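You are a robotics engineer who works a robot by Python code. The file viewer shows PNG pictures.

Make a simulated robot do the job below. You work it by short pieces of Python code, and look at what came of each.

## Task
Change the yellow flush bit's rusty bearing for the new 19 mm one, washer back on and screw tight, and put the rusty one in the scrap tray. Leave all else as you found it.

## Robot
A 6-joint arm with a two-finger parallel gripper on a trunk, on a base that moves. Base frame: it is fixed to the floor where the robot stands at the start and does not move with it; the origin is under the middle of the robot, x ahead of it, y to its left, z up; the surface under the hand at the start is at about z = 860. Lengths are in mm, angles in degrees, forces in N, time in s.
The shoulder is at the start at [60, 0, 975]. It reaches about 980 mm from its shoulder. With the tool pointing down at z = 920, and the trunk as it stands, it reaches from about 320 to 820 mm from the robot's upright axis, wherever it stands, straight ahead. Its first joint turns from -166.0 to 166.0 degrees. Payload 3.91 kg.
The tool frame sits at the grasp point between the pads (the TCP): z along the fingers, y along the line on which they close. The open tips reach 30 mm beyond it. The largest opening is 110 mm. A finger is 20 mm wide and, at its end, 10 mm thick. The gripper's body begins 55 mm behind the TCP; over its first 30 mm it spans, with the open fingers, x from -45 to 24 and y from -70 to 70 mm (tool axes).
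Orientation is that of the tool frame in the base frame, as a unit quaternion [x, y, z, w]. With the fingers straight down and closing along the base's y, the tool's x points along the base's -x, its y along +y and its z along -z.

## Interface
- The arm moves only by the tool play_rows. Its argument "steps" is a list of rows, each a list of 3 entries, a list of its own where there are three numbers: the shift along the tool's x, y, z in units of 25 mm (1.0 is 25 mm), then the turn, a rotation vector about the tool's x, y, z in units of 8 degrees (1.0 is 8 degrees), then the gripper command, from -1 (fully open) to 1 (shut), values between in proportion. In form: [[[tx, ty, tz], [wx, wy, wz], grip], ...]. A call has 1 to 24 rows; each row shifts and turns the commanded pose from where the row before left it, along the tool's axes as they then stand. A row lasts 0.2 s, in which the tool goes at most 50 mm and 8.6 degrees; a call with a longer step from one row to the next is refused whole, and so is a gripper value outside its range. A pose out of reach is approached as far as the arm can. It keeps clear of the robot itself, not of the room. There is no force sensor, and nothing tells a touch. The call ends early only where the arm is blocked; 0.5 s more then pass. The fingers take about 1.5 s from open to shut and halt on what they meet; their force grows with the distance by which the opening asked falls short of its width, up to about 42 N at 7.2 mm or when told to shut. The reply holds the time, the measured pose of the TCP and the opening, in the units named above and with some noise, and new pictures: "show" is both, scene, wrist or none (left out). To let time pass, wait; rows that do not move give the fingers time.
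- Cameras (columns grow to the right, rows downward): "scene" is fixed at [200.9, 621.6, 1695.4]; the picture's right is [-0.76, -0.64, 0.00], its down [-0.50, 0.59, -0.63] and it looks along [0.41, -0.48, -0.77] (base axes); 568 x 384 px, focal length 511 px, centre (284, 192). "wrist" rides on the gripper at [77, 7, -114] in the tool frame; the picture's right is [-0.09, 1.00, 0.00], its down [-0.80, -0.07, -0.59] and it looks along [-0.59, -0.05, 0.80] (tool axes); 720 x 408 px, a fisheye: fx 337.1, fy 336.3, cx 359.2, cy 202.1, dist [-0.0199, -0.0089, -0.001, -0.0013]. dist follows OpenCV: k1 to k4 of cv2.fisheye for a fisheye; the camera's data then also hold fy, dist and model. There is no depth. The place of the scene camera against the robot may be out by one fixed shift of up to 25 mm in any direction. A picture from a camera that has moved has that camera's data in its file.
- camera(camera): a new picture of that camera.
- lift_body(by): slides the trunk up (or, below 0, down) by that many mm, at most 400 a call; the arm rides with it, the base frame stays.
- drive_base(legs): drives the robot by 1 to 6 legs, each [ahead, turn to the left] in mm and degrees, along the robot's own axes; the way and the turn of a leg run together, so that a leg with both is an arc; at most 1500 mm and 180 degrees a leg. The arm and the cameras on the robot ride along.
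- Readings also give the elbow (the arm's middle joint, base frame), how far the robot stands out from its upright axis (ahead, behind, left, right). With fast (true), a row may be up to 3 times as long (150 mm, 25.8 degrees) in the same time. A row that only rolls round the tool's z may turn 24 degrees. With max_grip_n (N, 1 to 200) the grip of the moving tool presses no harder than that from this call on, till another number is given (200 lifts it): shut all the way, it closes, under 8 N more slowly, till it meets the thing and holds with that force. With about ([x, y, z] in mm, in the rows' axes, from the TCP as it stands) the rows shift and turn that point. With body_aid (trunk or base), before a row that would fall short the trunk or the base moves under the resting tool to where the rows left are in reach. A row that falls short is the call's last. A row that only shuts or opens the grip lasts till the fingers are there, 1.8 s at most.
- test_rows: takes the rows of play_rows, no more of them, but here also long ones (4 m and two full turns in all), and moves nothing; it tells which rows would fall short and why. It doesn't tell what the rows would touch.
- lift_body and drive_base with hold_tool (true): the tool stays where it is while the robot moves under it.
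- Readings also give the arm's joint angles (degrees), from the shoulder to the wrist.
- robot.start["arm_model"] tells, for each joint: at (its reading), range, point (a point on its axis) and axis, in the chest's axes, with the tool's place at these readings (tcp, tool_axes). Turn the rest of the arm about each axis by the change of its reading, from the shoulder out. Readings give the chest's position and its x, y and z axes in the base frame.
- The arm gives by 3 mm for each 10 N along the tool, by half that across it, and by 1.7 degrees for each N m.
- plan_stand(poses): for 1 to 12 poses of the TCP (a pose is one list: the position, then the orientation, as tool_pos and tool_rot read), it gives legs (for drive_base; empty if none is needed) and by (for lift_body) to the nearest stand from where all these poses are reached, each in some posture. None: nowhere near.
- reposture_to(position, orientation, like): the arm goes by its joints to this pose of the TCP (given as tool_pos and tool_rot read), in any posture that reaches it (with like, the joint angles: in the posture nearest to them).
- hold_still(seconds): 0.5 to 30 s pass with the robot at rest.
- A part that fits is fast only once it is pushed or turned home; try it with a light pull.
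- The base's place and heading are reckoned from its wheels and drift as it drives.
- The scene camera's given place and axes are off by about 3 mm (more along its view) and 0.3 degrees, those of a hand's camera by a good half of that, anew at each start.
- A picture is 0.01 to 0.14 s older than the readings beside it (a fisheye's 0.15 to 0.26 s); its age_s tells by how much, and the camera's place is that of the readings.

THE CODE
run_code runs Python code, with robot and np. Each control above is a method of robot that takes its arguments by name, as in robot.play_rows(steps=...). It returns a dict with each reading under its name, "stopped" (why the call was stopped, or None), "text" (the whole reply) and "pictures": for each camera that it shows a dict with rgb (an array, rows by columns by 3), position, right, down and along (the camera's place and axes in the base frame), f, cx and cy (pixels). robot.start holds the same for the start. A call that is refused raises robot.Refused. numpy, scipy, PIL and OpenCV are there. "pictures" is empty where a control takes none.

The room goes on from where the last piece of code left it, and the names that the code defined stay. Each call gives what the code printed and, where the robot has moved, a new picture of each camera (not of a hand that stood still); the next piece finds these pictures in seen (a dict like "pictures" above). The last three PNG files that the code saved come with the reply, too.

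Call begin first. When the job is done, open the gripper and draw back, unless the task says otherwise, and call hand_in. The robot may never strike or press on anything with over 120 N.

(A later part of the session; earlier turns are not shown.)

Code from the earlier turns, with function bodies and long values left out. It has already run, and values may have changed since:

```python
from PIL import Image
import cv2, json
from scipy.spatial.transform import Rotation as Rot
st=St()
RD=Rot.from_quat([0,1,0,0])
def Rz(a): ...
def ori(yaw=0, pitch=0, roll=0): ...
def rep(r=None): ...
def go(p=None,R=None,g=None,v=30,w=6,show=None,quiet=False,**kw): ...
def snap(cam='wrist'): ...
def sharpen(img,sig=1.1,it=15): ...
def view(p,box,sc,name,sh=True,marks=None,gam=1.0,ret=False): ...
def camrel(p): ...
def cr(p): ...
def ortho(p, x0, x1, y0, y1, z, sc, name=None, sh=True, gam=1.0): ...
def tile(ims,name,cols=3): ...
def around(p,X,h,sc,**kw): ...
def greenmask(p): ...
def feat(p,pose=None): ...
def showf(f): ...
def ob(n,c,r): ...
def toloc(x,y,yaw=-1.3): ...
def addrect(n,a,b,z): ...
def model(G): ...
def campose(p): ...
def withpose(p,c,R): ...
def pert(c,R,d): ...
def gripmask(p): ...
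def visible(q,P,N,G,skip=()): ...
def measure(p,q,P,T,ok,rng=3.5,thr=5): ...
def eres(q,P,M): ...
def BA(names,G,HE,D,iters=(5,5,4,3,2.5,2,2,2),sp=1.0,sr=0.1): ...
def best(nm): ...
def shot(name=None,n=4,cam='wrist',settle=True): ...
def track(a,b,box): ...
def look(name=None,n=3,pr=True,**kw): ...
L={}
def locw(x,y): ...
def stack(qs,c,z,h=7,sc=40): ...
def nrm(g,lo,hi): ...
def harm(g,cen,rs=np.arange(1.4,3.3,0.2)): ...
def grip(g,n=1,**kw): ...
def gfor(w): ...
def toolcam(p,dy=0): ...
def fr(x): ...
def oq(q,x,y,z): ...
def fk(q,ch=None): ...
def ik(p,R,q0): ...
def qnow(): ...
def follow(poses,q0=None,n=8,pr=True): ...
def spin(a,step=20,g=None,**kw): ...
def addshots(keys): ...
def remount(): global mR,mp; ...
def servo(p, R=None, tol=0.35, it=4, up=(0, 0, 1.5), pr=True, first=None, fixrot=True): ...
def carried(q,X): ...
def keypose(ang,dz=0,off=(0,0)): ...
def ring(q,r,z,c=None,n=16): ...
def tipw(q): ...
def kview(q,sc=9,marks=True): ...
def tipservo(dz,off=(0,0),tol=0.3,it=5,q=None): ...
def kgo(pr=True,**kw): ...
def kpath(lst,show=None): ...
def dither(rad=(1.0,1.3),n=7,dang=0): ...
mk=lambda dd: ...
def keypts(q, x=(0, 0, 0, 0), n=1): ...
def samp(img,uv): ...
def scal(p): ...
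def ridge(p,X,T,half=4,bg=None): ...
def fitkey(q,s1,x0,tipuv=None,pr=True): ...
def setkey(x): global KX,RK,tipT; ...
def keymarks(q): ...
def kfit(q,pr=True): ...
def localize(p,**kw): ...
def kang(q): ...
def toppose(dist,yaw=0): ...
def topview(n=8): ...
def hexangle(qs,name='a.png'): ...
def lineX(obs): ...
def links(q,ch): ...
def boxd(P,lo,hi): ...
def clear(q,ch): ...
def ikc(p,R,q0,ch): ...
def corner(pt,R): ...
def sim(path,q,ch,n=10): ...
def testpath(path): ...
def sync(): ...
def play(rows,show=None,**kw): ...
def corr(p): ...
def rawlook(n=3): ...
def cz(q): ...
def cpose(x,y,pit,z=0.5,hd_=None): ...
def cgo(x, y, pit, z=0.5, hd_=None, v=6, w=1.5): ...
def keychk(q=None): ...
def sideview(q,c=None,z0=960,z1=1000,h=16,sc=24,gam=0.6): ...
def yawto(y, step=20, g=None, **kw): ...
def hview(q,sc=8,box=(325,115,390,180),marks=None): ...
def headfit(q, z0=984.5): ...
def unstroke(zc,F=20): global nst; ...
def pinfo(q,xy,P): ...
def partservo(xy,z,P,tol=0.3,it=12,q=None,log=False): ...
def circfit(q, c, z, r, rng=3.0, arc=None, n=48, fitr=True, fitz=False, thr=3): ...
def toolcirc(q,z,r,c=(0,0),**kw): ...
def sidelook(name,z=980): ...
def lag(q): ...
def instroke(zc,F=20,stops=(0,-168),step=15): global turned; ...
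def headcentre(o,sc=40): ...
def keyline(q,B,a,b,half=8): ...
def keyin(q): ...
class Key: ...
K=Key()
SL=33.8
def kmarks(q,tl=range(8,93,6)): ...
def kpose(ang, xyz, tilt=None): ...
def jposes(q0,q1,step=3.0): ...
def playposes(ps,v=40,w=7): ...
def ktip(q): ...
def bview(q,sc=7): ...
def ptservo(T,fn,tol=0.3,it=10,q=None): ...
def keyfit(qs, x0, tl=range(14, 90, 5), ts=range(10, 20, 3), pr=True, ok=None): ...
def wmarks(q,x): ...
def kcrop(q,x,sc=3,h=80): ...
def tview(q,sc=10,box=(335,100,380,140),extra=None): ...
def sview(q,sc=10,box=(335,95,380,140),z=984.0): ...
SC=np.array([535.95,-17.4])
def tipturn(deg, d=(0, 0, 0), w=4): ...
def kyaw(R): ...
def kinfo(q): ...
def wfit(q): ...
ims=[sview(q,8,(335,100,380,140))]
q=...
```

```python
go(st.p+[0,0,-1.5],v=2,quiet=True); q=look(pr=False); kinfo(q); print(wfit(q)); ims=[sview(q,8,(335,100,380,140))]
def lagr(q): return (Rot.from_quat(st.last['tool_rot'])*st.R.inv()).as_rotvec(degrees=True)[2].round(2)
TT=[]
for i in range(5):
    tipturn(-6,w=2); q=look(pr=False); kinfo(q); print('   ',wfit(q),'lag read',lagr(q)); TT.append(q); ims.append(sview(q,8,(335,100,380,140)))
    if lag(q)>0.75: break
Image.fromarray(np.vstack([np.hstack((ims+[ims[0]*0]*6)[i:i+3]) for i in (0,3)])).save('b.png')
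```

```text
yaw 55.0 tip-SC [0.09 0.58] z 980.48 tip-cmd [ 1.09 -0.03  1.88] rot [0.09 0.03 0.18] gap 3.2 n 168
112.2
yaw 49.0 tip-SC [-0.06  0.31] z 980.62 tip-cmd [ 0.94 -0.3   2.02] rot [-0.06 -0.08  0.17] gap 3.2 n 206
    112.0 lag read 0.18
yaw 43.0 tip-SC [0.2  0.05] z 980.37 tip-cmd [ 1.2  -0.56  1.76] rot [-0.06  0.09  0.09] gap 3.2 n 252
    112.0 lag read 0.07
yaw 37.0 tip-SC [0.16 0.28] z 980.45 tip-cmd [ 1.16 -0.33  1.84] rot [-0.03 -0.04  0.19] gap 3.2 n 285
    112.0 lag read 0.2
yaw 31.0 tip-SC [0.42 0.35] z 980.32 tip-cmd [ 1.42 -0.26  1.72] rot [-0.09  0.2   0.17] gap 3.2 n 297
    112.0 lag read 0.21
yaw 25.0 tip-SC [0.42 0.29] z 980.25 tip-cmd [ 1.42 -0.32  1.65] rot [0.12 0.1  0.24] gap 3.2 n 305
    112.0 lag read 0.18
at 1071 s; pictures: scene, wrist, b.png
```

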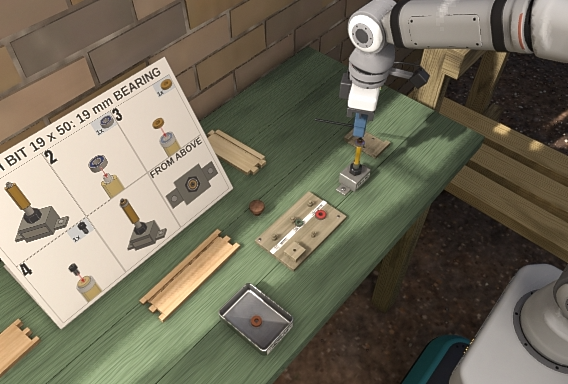

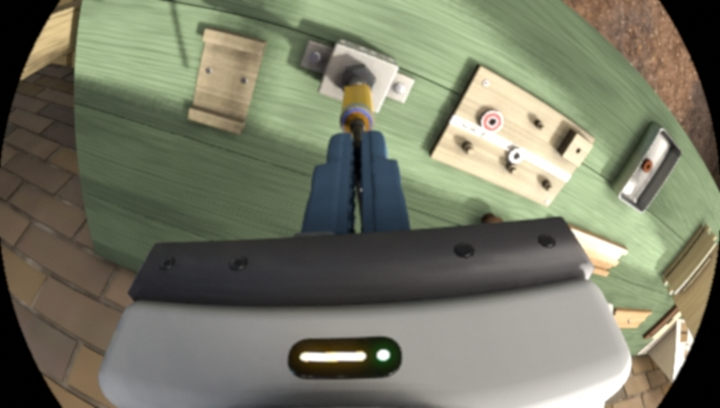

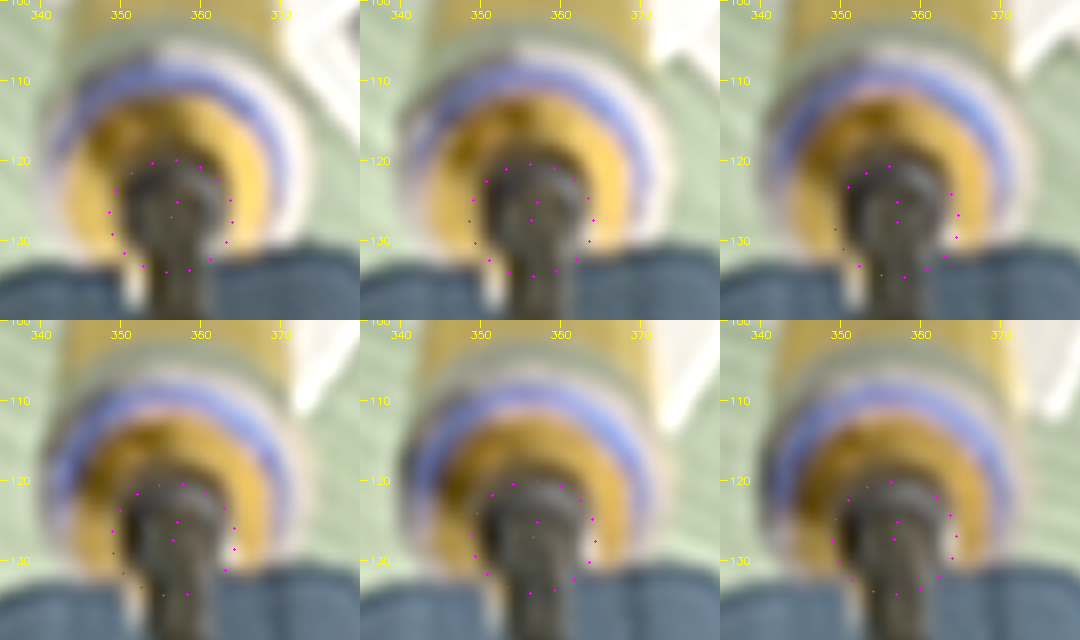

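```python
ims=[]
for i in range(10):
    tipturn(-6,w=2); q=look(pr=False); kinfo(q); print('   ',wfit(q),'lag read',lagr(q)); TT.append(q); ims.append(sview(q,8,(335,100,380,140)))
    if lag(q)>0.6 or q['gap']>3.9 or ktip(q)[2]>981.5: break
ims=ims[-6:]
Image.fromarray(np.vstack([np.hstack((ims+[ims[0]*0]*6)[i:i+3]) for i in (0,3)])).save('b.png')
```

```text
yaw 19.0 tip-SC [0.42 0.33] z 980.38 tip-cmd [ 1.43 -0.28  1.78] rot [-0.06  0.27  0.42] gap 3.2 n 307
    112.2 lag read 0.34
yaw 13.0 tip-SC [0.5  0.26] z 980.19 tip-cmd [ 1.5  -0.35  1.59] rot [-0.07  0.25  0.48] gap 3.2 n 307
    112.0 lag read 0.55
yaw 7.0 tip-SC [0.56 0.18] z 980.13 tip-cmd [ 1.56 -0.43  1.53] rot [-0.    0.23  0.27] gap 3.2 n 306
    112.2 lag read 0.34
yaw 1.0 tip-SC [0.48 0.11] z 980.0 tip-cmd [ 1.48 -0.51  1.4 ] rot [0.04 0.08 0.33] gap 3.2 n 306
    112.4 lag read 0.26
yaw -5.0 tip-SC [0.65 0.14] z 980.08 tip-cmd [ 1.66 -0.48  1.47] rot [0.02 0.26 0.4 ] gap 3.2 n 313
    112.8 lag read 0.3
yaw -11.0 tip-SC [0.48 0.13] z 980.06 tip-cmd [ 1.48 -0.48  1.45] rot [0.02 0.03 0.18] gap 3.2 n 270
    113.0 lag read 0.22
yaw -17.0 tip-SC [0.52 0.15] z 980.21 tip-cmd [ 1.52 -0.46  1.6 ] rot [ 0.09 -0.05  0.22] gap 3.2 n 233
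    112.8 lag read 0.2
yaw -23.0 tip-SC [ 0.47 -0.15] z 980.1 tip-cmd [ 1.47 -0.76  1.5 ] rot [0.04 0.17 0.28] gap 3.2 n 194
    113.2 lag read 0.4
yaw -29.0 tip-SC [ 0.62 -0.38] z 979.63 tip-cmd [ 1.62 -0.99  1.03] rot [0.14 0.25 0.57] gap 3.2 n 155
    113.0 lag read 0.51
yaw -35.0 tip-SC [ 0.4  -0.46] z 980.21 tip-cmd [ 1.4  -1.07  1.61] rot [0.16 0.25 0.27] gap 3.2 n 125
    113.0 lag read 0.2
at 1085 s; pictures: scene, wrist, b.png
```

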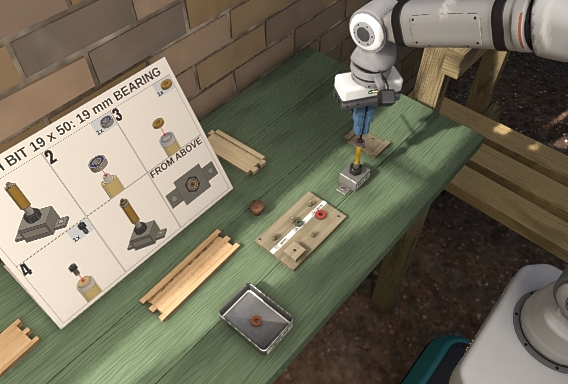

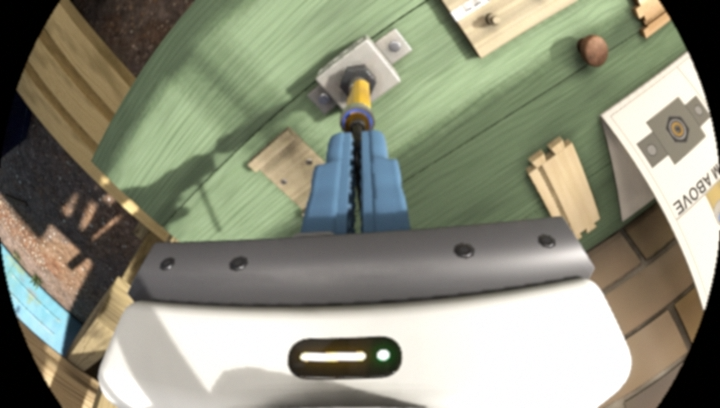

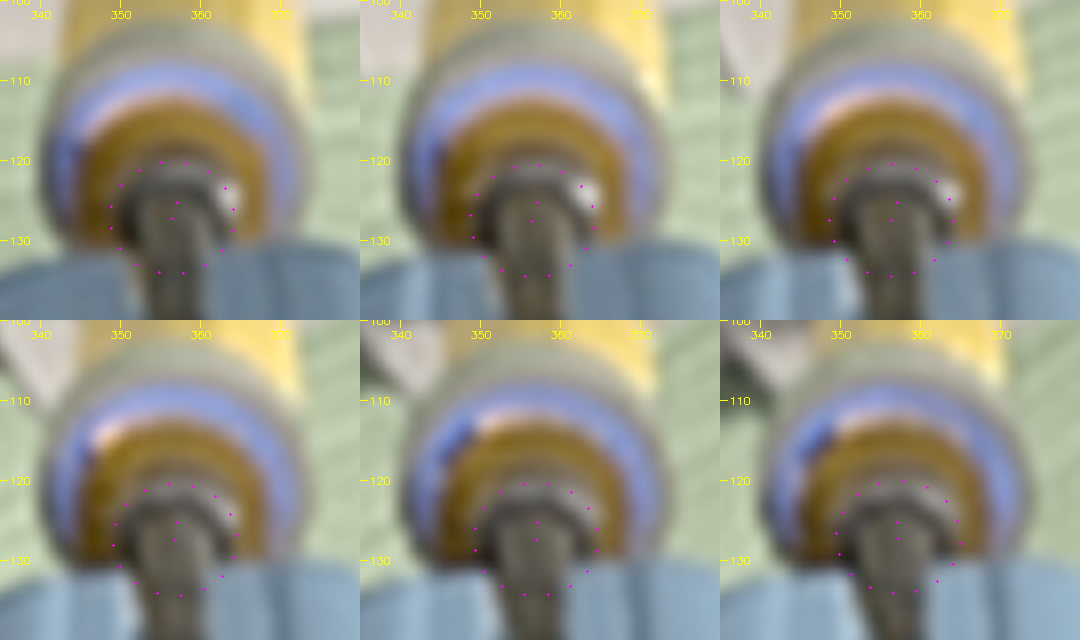

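```python
def nv(q,box,sc):
    im=view(q,box,sc,None,gam=1.0,ret=True).astype(float); x0,y0,x1,y1=box
    c=q['img'][118:132,351:363].mean(); return np.clip(255*(im/(c*2.6))**0.9,0,255).astype(np.uint8)
Image.fromarray(np.vstack([np.hstack([nv(q,(345,115,369,135),11) for q in TT[i:i+5]]) for i in (0,5,10)])).save('b.png')
Image.fromarray(np.hstack([view(q,(345,120,372,236),5,None,gam=0.6,ret=True) for q in [L['sc0']]+TT[::2]+[TT[-1]]])).save('w.png')
s=shot(None,4,'scene'); view(s,(320,70,420,200),7,'s.png')
```

```text
at 1086 s; pictures: scene, wrist, b.png, w.png, s.png
```

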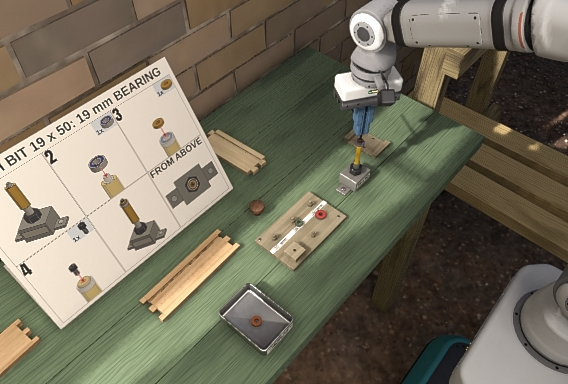

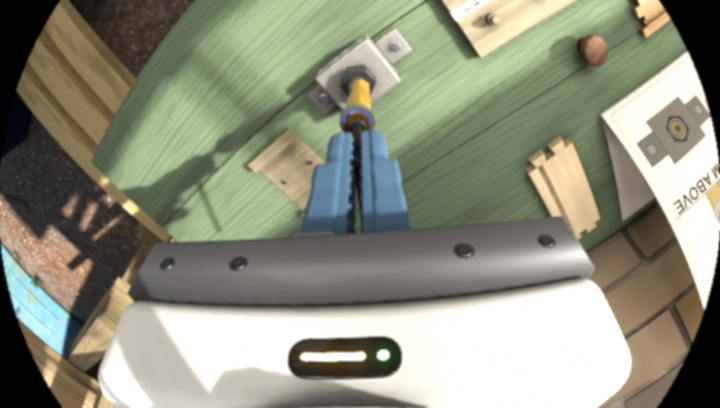

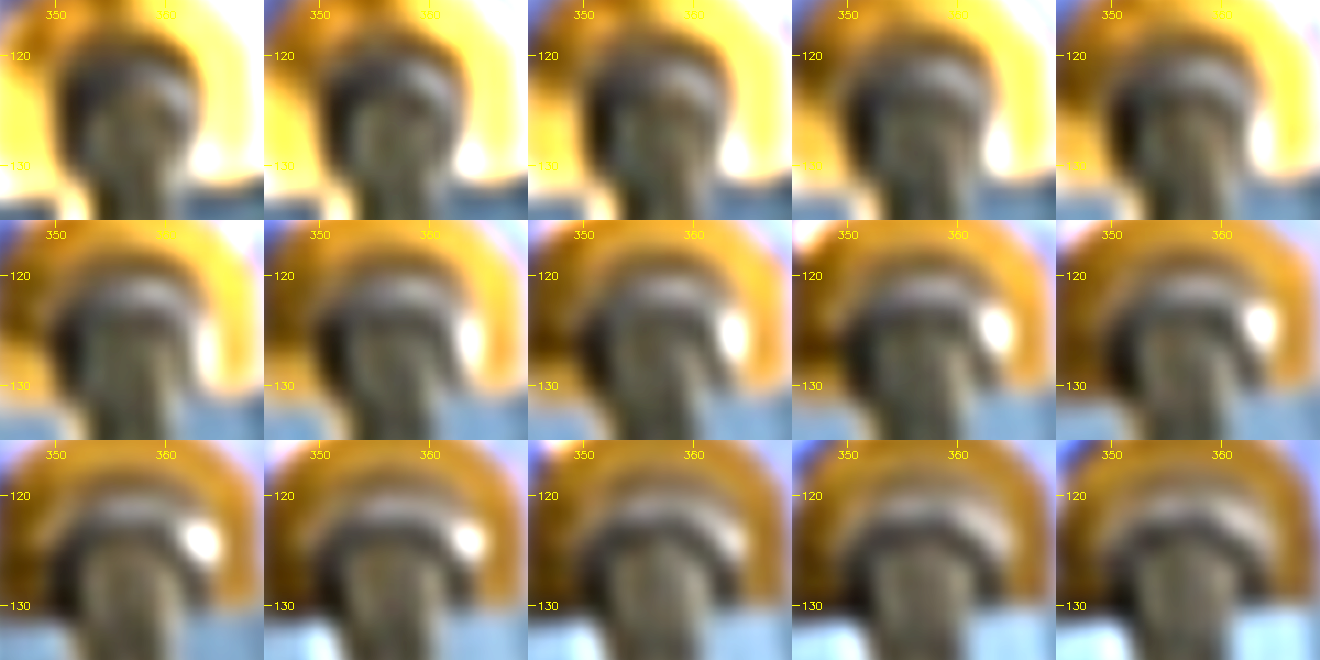

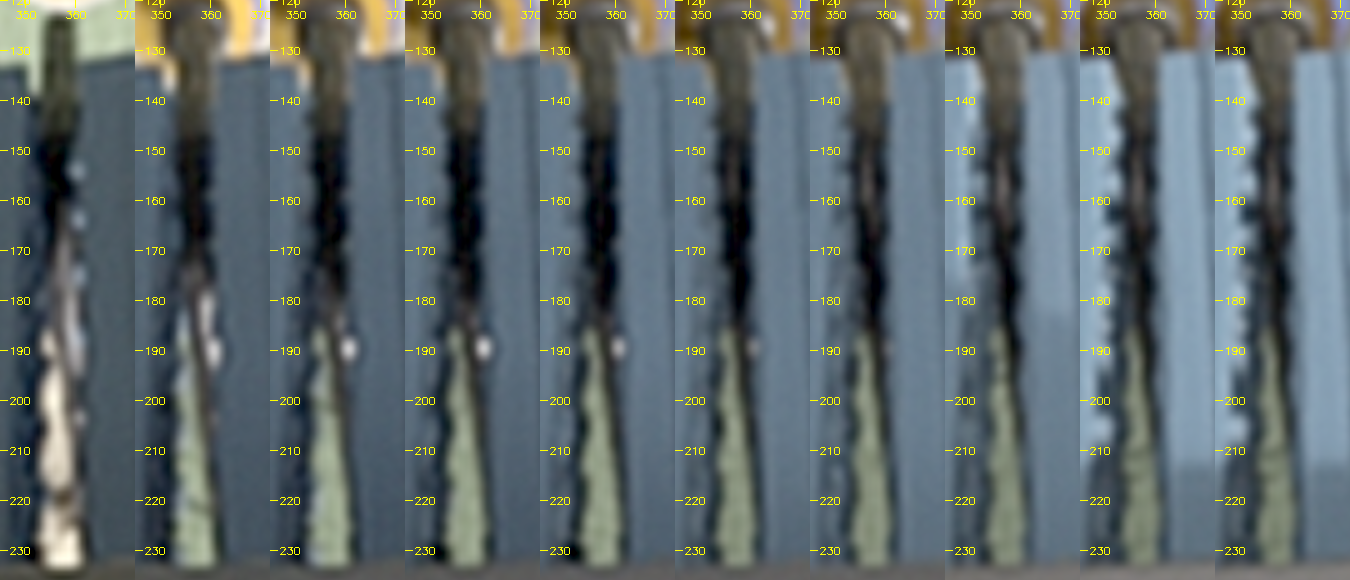

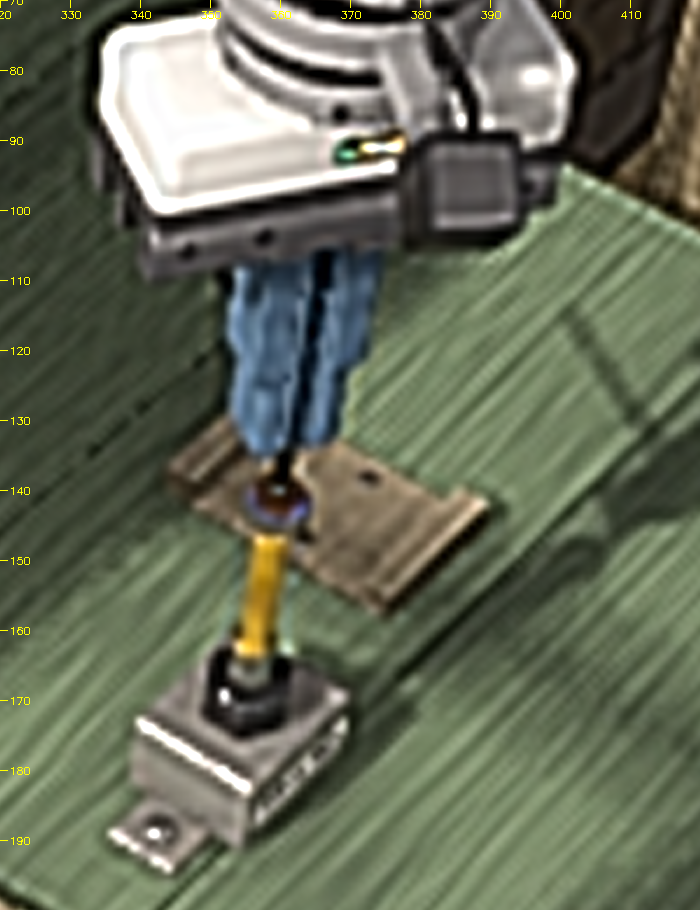

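```python
ims=[]
for i in range(10):
    tipturn(-5,w=2); l0=lagr(q); q=look(pr=False); kinfo(q); print('   ',wfit(q),'lag read',l0,'read-cmd',(q['tp']-q['cp']).round(1)); TT.append(q); ims.append(nv(q,(345,115,369,135),11))
    if (lag(q)>0.7 and l0>0.6) or l0>0.9 or q['gap']>3.9 or wfit(q)<111: break
Image.fromarray(np.vstack([np.hstack((ims+[ims[0]*0]*10)[i:i+5]) for i in (0,5)])).save('b.png')
```

```text
yaw -40.0 tip-SC [ 0.35 -0.32] z 980.28 tip-cmd [ 1.35 -0.93  1.68] rot [0.18 0.27 0.43] gap 3.2 n 109
    113.0 lag read 0.59 read-cmd [ 1.6 -0.6  1.8]
yaw -45.0 tip-SC [ 0.41 -0.48] z 980.03 tip-cmd [ 1.41 -1.09  1.42] rot [0.13 0.31 0.4 ] gap 3.3 n 101
    103.6 lag read 0.44 read-cmd [ 1.6 -0.7  1.8]
at 1088 s; pictures: scene, wrist, b.png
```

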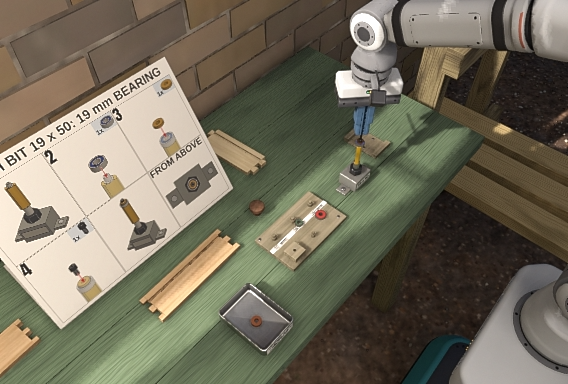

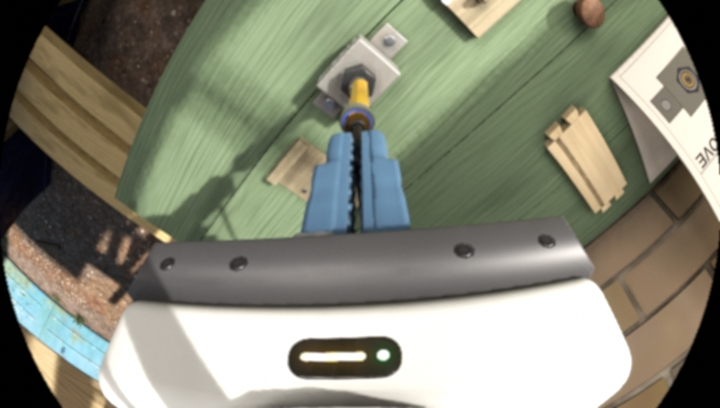

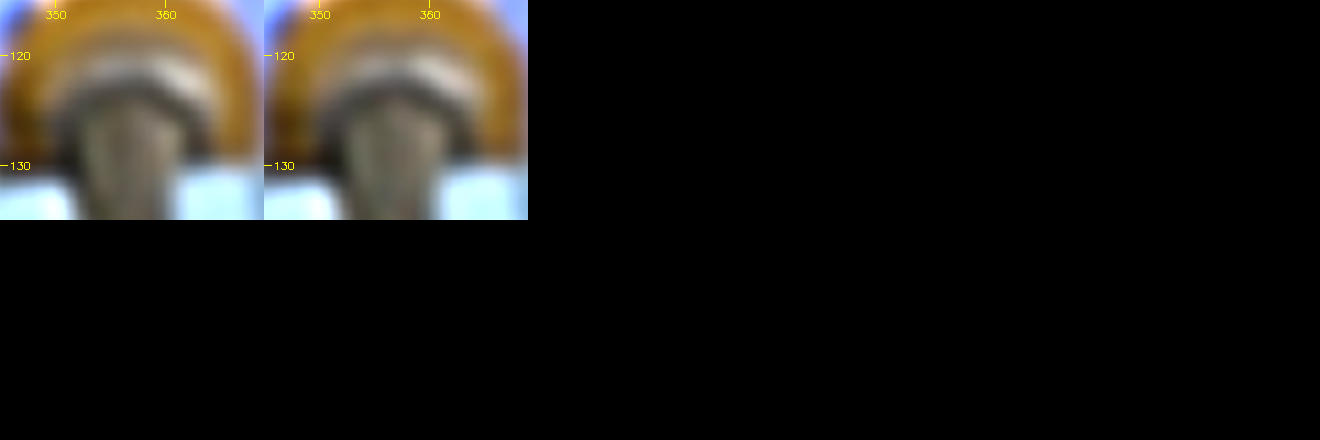

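```python
ims=[]
for i in range(10):
    tipturn(-5,w=2); l0=lagr(q); q=look(pr=False); kinfo(q); print('   lag read',l0,'read-cmd',(q['tp']-q['cp']).round(1)); TT.append(q); ims.append(nv(q,(345,115,369,135),11))
    if (lag(q)>0.7 and l0>0.6) or l0>0.9 or q['gap']>3.9: break
Image.fromarray(np.vstack([np.hstack((ims+[ims[0]*0]*10)[i:i+5]) for i in (0,5)])).save('b.png')
Image.fromarray(np.hstack([view(q,(345,120,372,236),5,None,gam=0.6,ret=True) for q in TT[-10:]])).save('w.png')
```

```text
yaw -50.0 tip-SC [ 0.4  -0.48] z 980.38 tip-cmd [ 1.4  -1.09  1.78] rot [0.22 0.22 0.38] gap 3.3 n 97
   lag read 0.71 read-cmd [ 2.1 -1.1  1.3]
yaw -55.0 tip-SC [ 0.36 -0.41] z 980.34 tip-cmd [ 1.36 -1.02  1.74] rot [0.2  0.21 0.53] gap 3.3 n 83
   lag read 0.74 read-cmd [ 2.1 -1.2  1.3]
yaw -60.0 tip-SC [ 0.25 -0.45] z 980.01 tip-cmd [ 1.26 -1.06  1.4 ] rot [0.18 0.43 0.41] gap 3.3 n 66
   lag read 0.67 read-cmd [ 2.  -1.   1.4]
yaw -65.0 tip-SC [ 0.38 -0.46] z 979.35 tip-cmd [ 1.38 -1.08  0.74] rot [0.45 0.15 0.4 ] gap 3.3 n 55
   lag read 0.58 read-cmd [ 1.9 -1.1  1.3]
yaw -70.0 tip-SC [ 0.37 -0.62] z 979.4 tip-cmd [ 1.37 -1.23  0.8 ] rot [0.15 0.15 0.32] gap 3.3 n 64
   lag read 0.46 read-cmd [ 2.3 -0.2  1.9]
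yaw -75.0 tip-SC [ 0.14 -0.47] z 980.13 tip-cmd [ 1.15 -1.08  1.53] rot [0.23 0.41 0.31] gap 3.3 n 75
   lag read 0.53 read-cmd [ 2.4 -0.3  1.9]
yaw -80.0 tip-SC [ 0.07 -0.58] z 980.06 tip-cmd [ 1.07 -1.2   1.46] rot [0.31 0.31 0.76] gap 3.3 n 81
   lag read 0.87 read-cmd [0.7 0.1 1.8]
at 1098 s; pictures: scene, wrist, b.png, w.png
```

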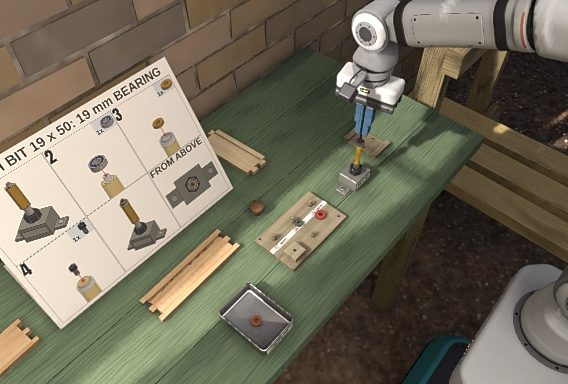

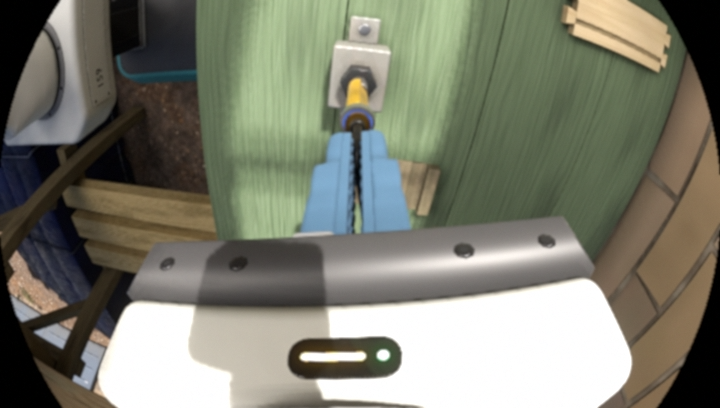

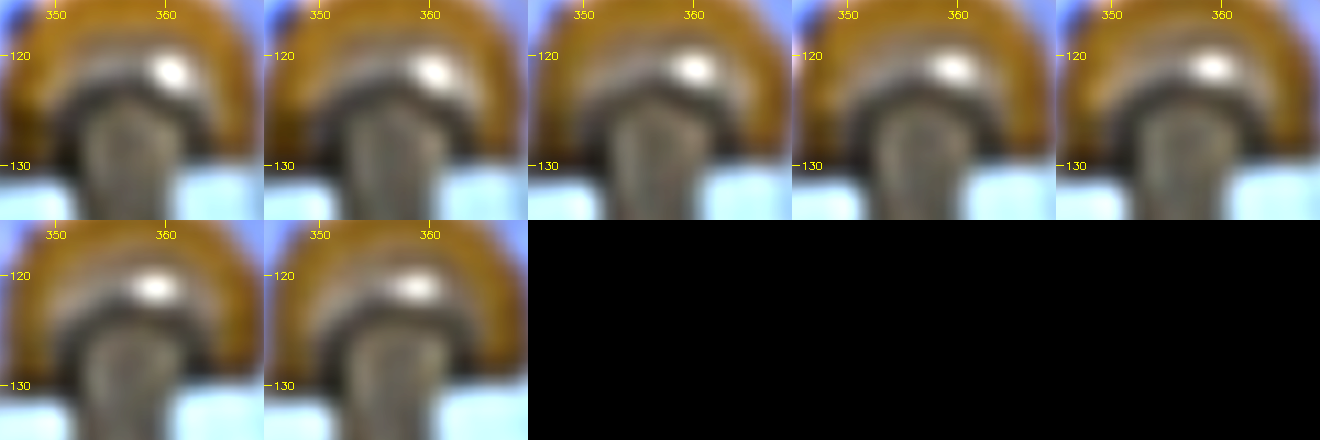

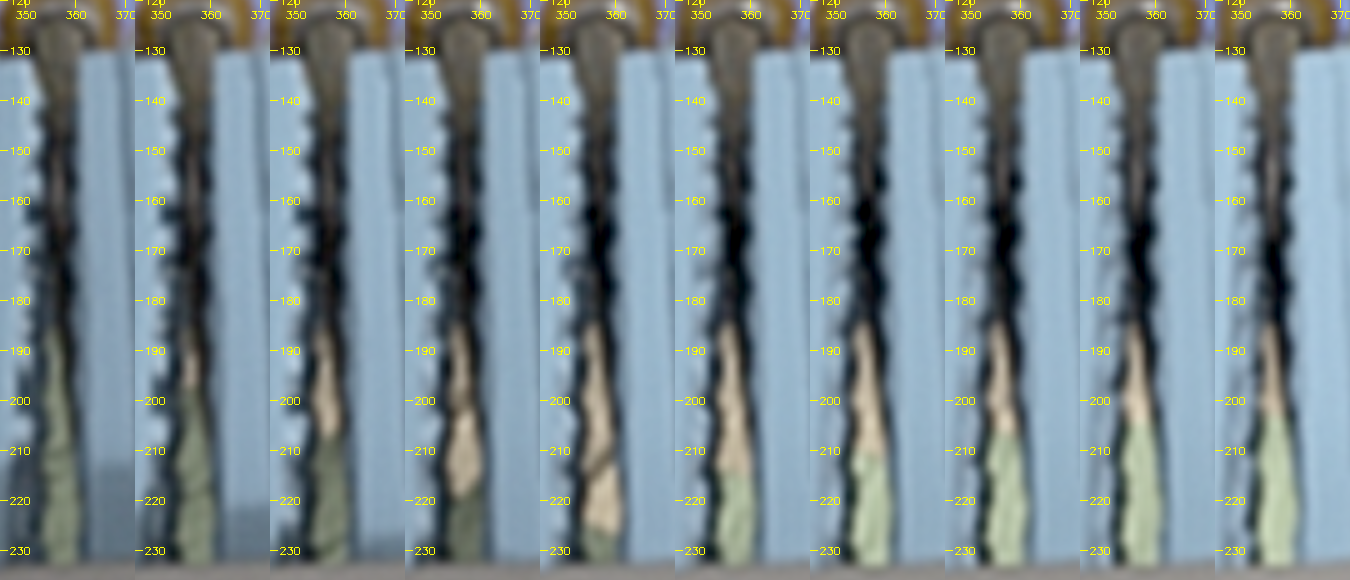

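```python
ims=[]
for i in range(8):
    tipturn(-3,w=1.5); l0=lagr(q); q=look(pr=False); kinfo(q); print('   lag read',l0,lagr(q),'read-cmd',(q['tp']-q['cp']).round(1)); TT.append(q); ims.append(nv(q,(345,115,369,135),11))
    if (lag(q)>0.95 and l0>0.95) or l0>1.2 or q['gap']>3.7: break
Image.fromarray(np.vstack([np.hstack((ims+[ims[0]*0]*10)[i:i+5]) for i in (0,5)])).save('b.png')
Image.fromarray(np.hstack([view(q,(345,120,372,236),5,None,gam=0.6,ret=True) for q in TT[-10:]])).save('w.png')
```

```text
yaw -83.0 tip-SC [ 0.07 -0.47] z 980.22 tip-cmd [ 1.07 -1.09  1.62] rot [0.36 0.23 0.39] gap 3.3 n 81
   lag read 0.7 0.54 read-cmd [0.6 0.  1.8]
yaw -86.0 tip-SC [ 0.17 -0.47] z 980.05 tip-cmd [ 1.17 -1.08  1.45] rot [0.1  0.21 0.55] gap 3.3 n 81
   lag read 0.78 0.62 read-cmd [ 1.3 -1.4  1.6]
yaw -89.0 tip-SC [ 0.08 -0.43] z 980.0 tip-cmd [ 1.08 -1.04  1.4 ] rot [0.12 0.17 0.65] gap 3.2 n 81
   lag read 0.78 0.62 read-cmd [ 1.4 -1.4  1.6]
yaw -92.0 tip-SC [-0.26 -0.6 ] z 979.59 tip-cmd [ 0.75 -1.21  0.99] rot [0.1  0.11 0.51] gap 3.5 n 81
   lag read 0.54 0.54 read-cmd [ 1.3 -1.4  1.6]
yaw -95.0 tip-SC [ 0.46 -0.86] z 980.38 tip-cmd [ 1.46 -1.48  1.77] rot [0.15 0.46 0.48] gap 3.2 n 81
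   lag read 0.54 0.46 read-cmd [ 1.9 -1.1  1.9]
yaw -98.0 tip-SC [-0.16 -0.63] z 979.79 tip-cmd [ 0.85 -1.25  1.19] rot [0.01 0.62 1.09] gap 3.6 n 83
   lag read 1.35 1.19 read-cmd [ 2.2 -1.1  1.8]
at 1105 s; pictures: scene, wrist, b.png, w.png
```

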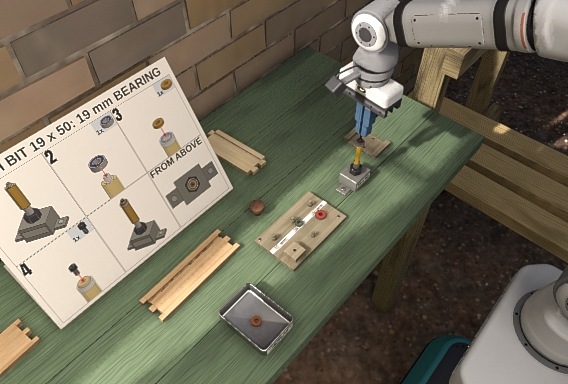

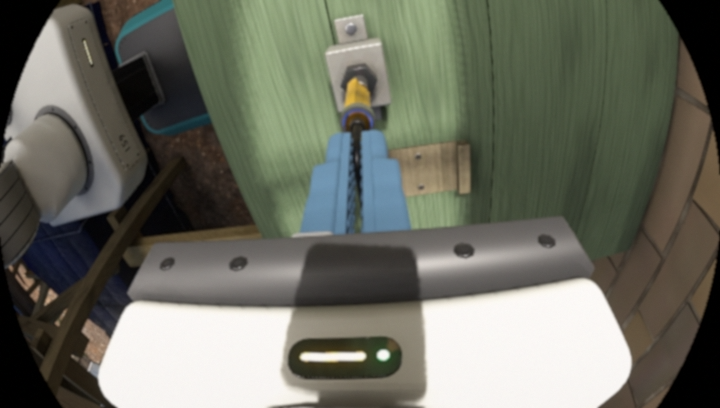

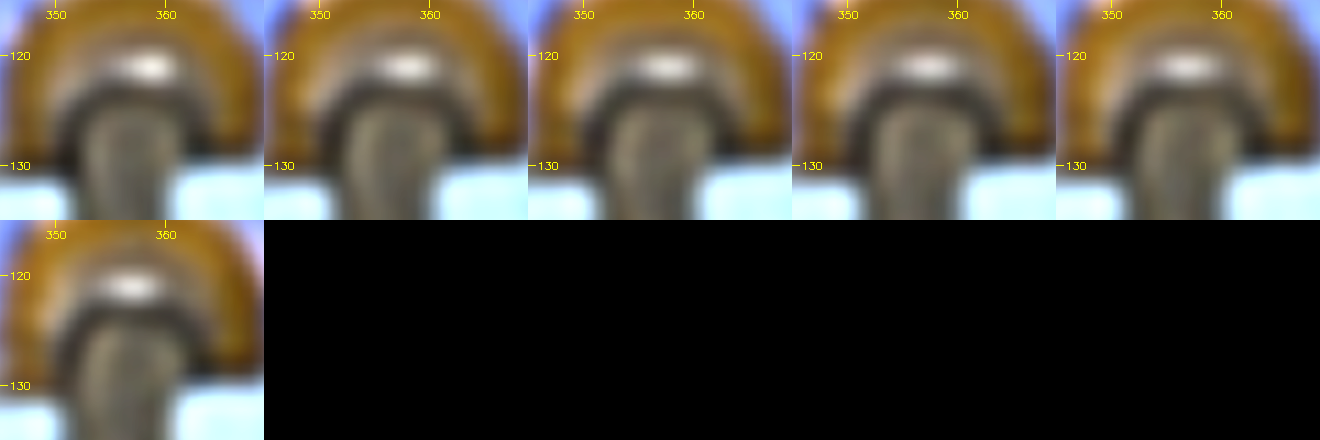

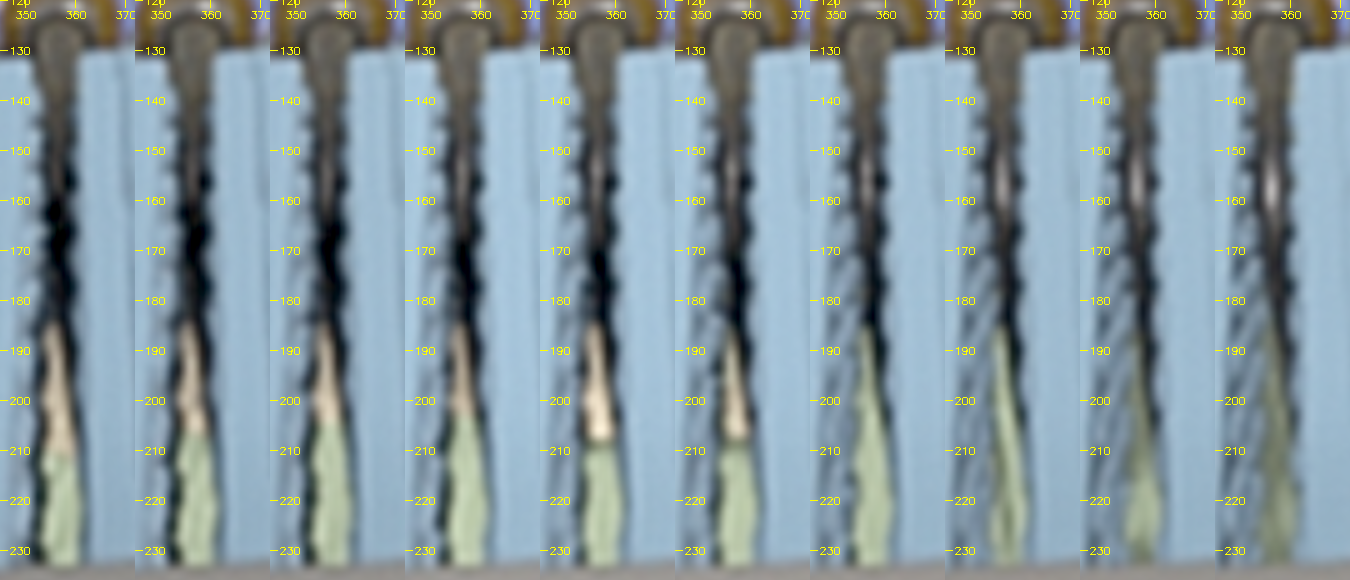

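```python
ims=[]
for i in range(2):
    tipturn(-2,w=1); l0=lagr(q); g0=st.last['opening'] if 'opening' in st.last else None; q=look(pr=False); kinfo(q); print('   lag read',l0,lagr(q),g0,'read-cmd',(q['tp']-q['cp']).round(1)); TT.append(q); ims.append(nv(q,(345,115,369,135),11))
    if q['gap']>4.1 or l0>1.8: break
Image.fromarray(np.hstack([view(q,(335,110,382,236),6,None,gam=0.6,ret=True) for q in TT[-5:]])).save('w.png')
print(st.last['text'])
```

```text
yaw -100.0 tip-SC [ 0.11 -0.73] z 979.8 tip-cmd [ 1.11 -1.34  1.19] rot [-0.   0.4  1.1] gap 4.0 n 84
   lag read 1.24 1.24 None read-cmd [ 2.4 -1.1  1.8]
yaw -102.0 tip-SC [ 0.52 -0.66] z 979.41 tip-cmd [ 1.52 -1.27  0.81] rot [0.19 0.37 1.19] gap 4.4 n 84
   lag read 1.29 1.13 None read-cmd [ 2.6 -1.2  1.7]
t: 1107.3
tool_pos: [536.6, -22.3, 1031.2]
tool_rot: [0.771, 0.637, -0.001, -0.003]
finger_gap: 4.4
joint angles: [2.7, 13.0, 0.0, 101.8, 0.2, 65.6, 98.0]
elbow: [187.5, -5.4, 1356.3]
trunk travel left (down, up): [-400.0, 210.0]
robot x, y, heading: [-1.2, -1.3, -0.1]
stands out: [597.0, 260.0, 263.0, 263.0]
chest position: [0.5, -0.1, 974.5]
chest axes: [[1.0, 0.0, -0.0001], [0.0, 1.0, -0.0001], [0.0001, 0.0001, 1.0]]
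at 1107 s; pictures: scene, wrist, w.png
```

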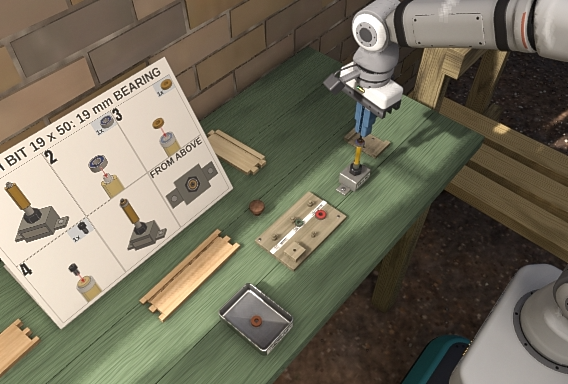

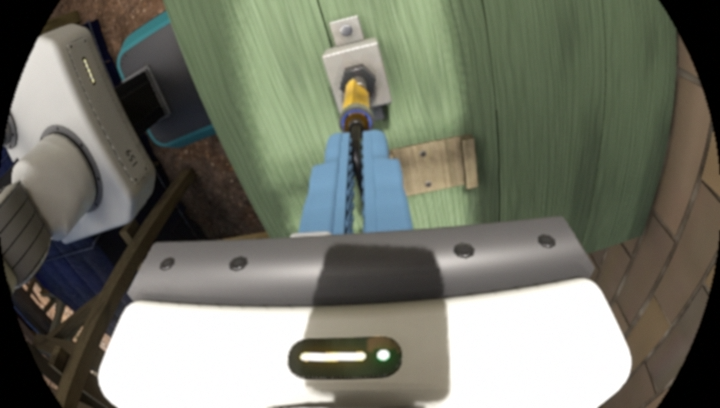

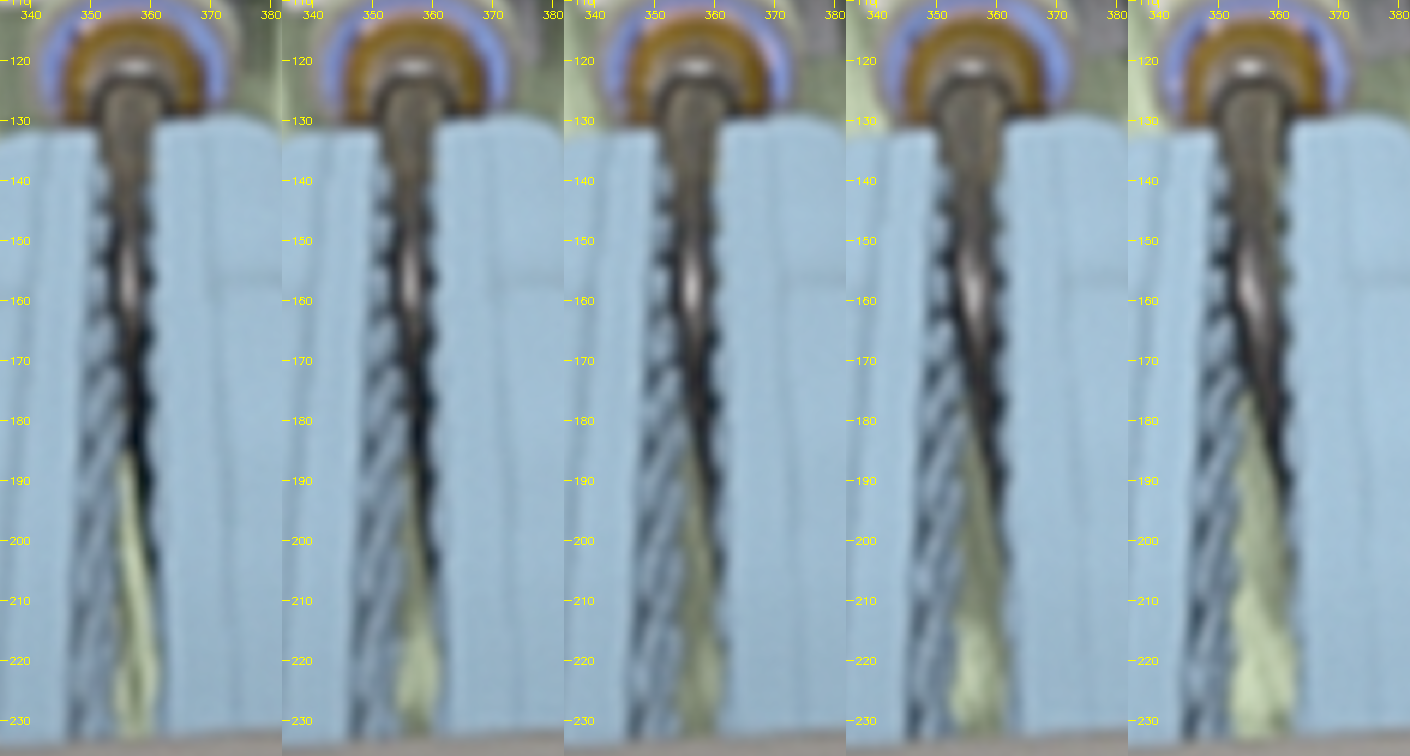

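```python
tipturn(5,w=1.5); q=look(pr=False); kinfo(q)
tipturn(6,w=2); q=look(pr=False); kinfo(q); ims=[sview(q,8,(335,100,380,140))]
go(st.p+[0,0,3],v=2,quiet=True); q=look(pr=False); kinfo(q); ims.append(sview(q,8,(335,100,380,140)))
go(st.p+[0,0,5],v=2,quiet=True); q=look(pr=False); kinfo(q); ims.append(sview(q,8,(335,100,380,140)))
go(st.p+[0,0,12],v=6,quiet=True); q=look('out',pr=False); kinfo(q); ims.append(sview(q,8,(335,100,380,140)))
Image.fromarray(np.hstack(ims)).save('b.png')
```

```text
yaw -97.0 tip-SC [-0.21 -0.74] z 979.61 tip-cmd [ 0.79 -1.36  1.  ] rot [-0.1   0.54  0.84] gap 3.7 n 82
yaw -91.0 tip-SC [-0.17 -0.21] z 979.91 tip-cmd [ 0.84 -0.82  1.31] rot [ 0.24  0.18 -0.21] gap 3.1 n 81
yaw -91.0 tip-SC [ 0.12 -0.62] z 979.71 tip-cmd [ 1.12 -1.23 -1.89] rot [ 0.46  0.46 -0.17] gap 3.1 n 81
yaw -91.0 tip-SC [ 0.14 -0.6 ] z 979.87 tip-cmd [ 1.14 -1.22 -6.74] rot [ 0.4   0.43 -0.2 ] gap 3.1 n 81
SHORT t: 1113.4
tool_pos: [537.1, -22.2, 1033.2]
tool_rot: [0.713, 0.701, -0.006, -0.008]
finger_gap: 3.1
joint angles: [2.7, 12.9, 0.0, 101.3, 0.1, 66.7, 88.3]
elbow: [186.7, -5.6, 1355.0]
joints allow a turn about the tool's z of: [80.0, -260.0]
trunk travel left (down, up): [-400.0, 210.0]
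robot x, y, heading: [-1.2, -1.3, -0.1]
stands out: [596.0, 260.0, 263.0, 263.0]
chest position: [3.1, 0.2, 974.1]
chest axes: [[1.0, 0.0, -0.0023], [0.0, 1.0, -0.0002], [0.0023, 0.0002, 1.0]]
Traceback (most recent call last):
  File "code136", line 5, in <module>
    go(st.p+[0,0,12],v=6,quiet=True); q=look('out',pr=False); kinfo(q); ims.append(sview(q,8,(335,100,380,140)))
    ~~^^^^^^^^^^^^^^^^^^^^^^^^^^^^^^
  File "code3", line 37, in go
    r=play(mkrows(st.p,st.R,p,R,g,v,w),show=show,**kw)
  File "code56", line 12, in play
    print('SHORT',r['text']); sync(); raise RuntimeError('short')
                                      ^^^^^^^^^^^^^^^^^^^^^^^^^^^
RuntimeError: short
at 1114 s; pictures: scene, wrist
```

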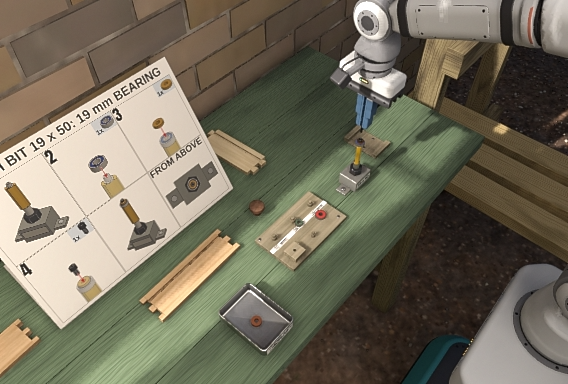

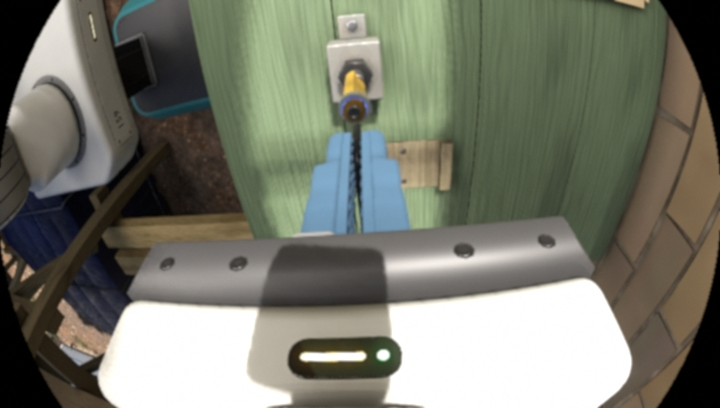

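```python
print(st.p, st.last['text'])
q=look('out'); kinfo(q)
Image.fromarray(np.hstack([sview(q,10,(330,80,385,140)),view(q,(330,80,385,140),10,None,gam=0.7,ret=True)])).save('b.png')
Image.fromarray(np.hstack([view(p_,(335,110,382,236),6,None,gam=0.6,ret=True,marks=kmarks(p_)) for p_ in [L['sc0'],TT[-8],q]])).save('w.png')
s=shot(None,4,'scene'); view(s,(320,70,420,200),7,'s.png')
```

```text
[ 537.7  -22.7 1050.7] t: 1113.9
tool_pos: [537.7, -22.7, 1050.7]
tool_rot: [0.715, 0.7, 0.001, -0.002]
finger_gap: 3.1
joint angles: [2.7, 12.1, 0.0, 99.7, 0.2, 68.2, 88.4]
elbow: [181.8, -7.5, 1357.6]
trunk travel left (down, up): [-400.0, 210.0]
robot x, y, heading: [-1.2, -1.3, -0.1]
stands out: [594.0, 260.0, 263.0, 263.0]
chest position: [0.6, -1.6, 975.0]
chest axes: [[1.0, 0.0, 0.0002], [0.0, 1.0, 0.0], [-0.0002, 0.0, 1.0]]
true-cmd [-0.36 -0.4  -0.98] [-0.08  0.01  0.09] read-cmd [ 0.2  0.2 -0.5] n 81 gap 3.1
yaw -91.2 tip-SC [ 1.4 -1.1] z 998.88 tip-cmd [-0.38 -0.47 -0.99] rot [-0.08  0.01  0.09] gap 3.1 n 81
at 1115 s; pictures: scene, wrist, b.png, w.png, s.png
```

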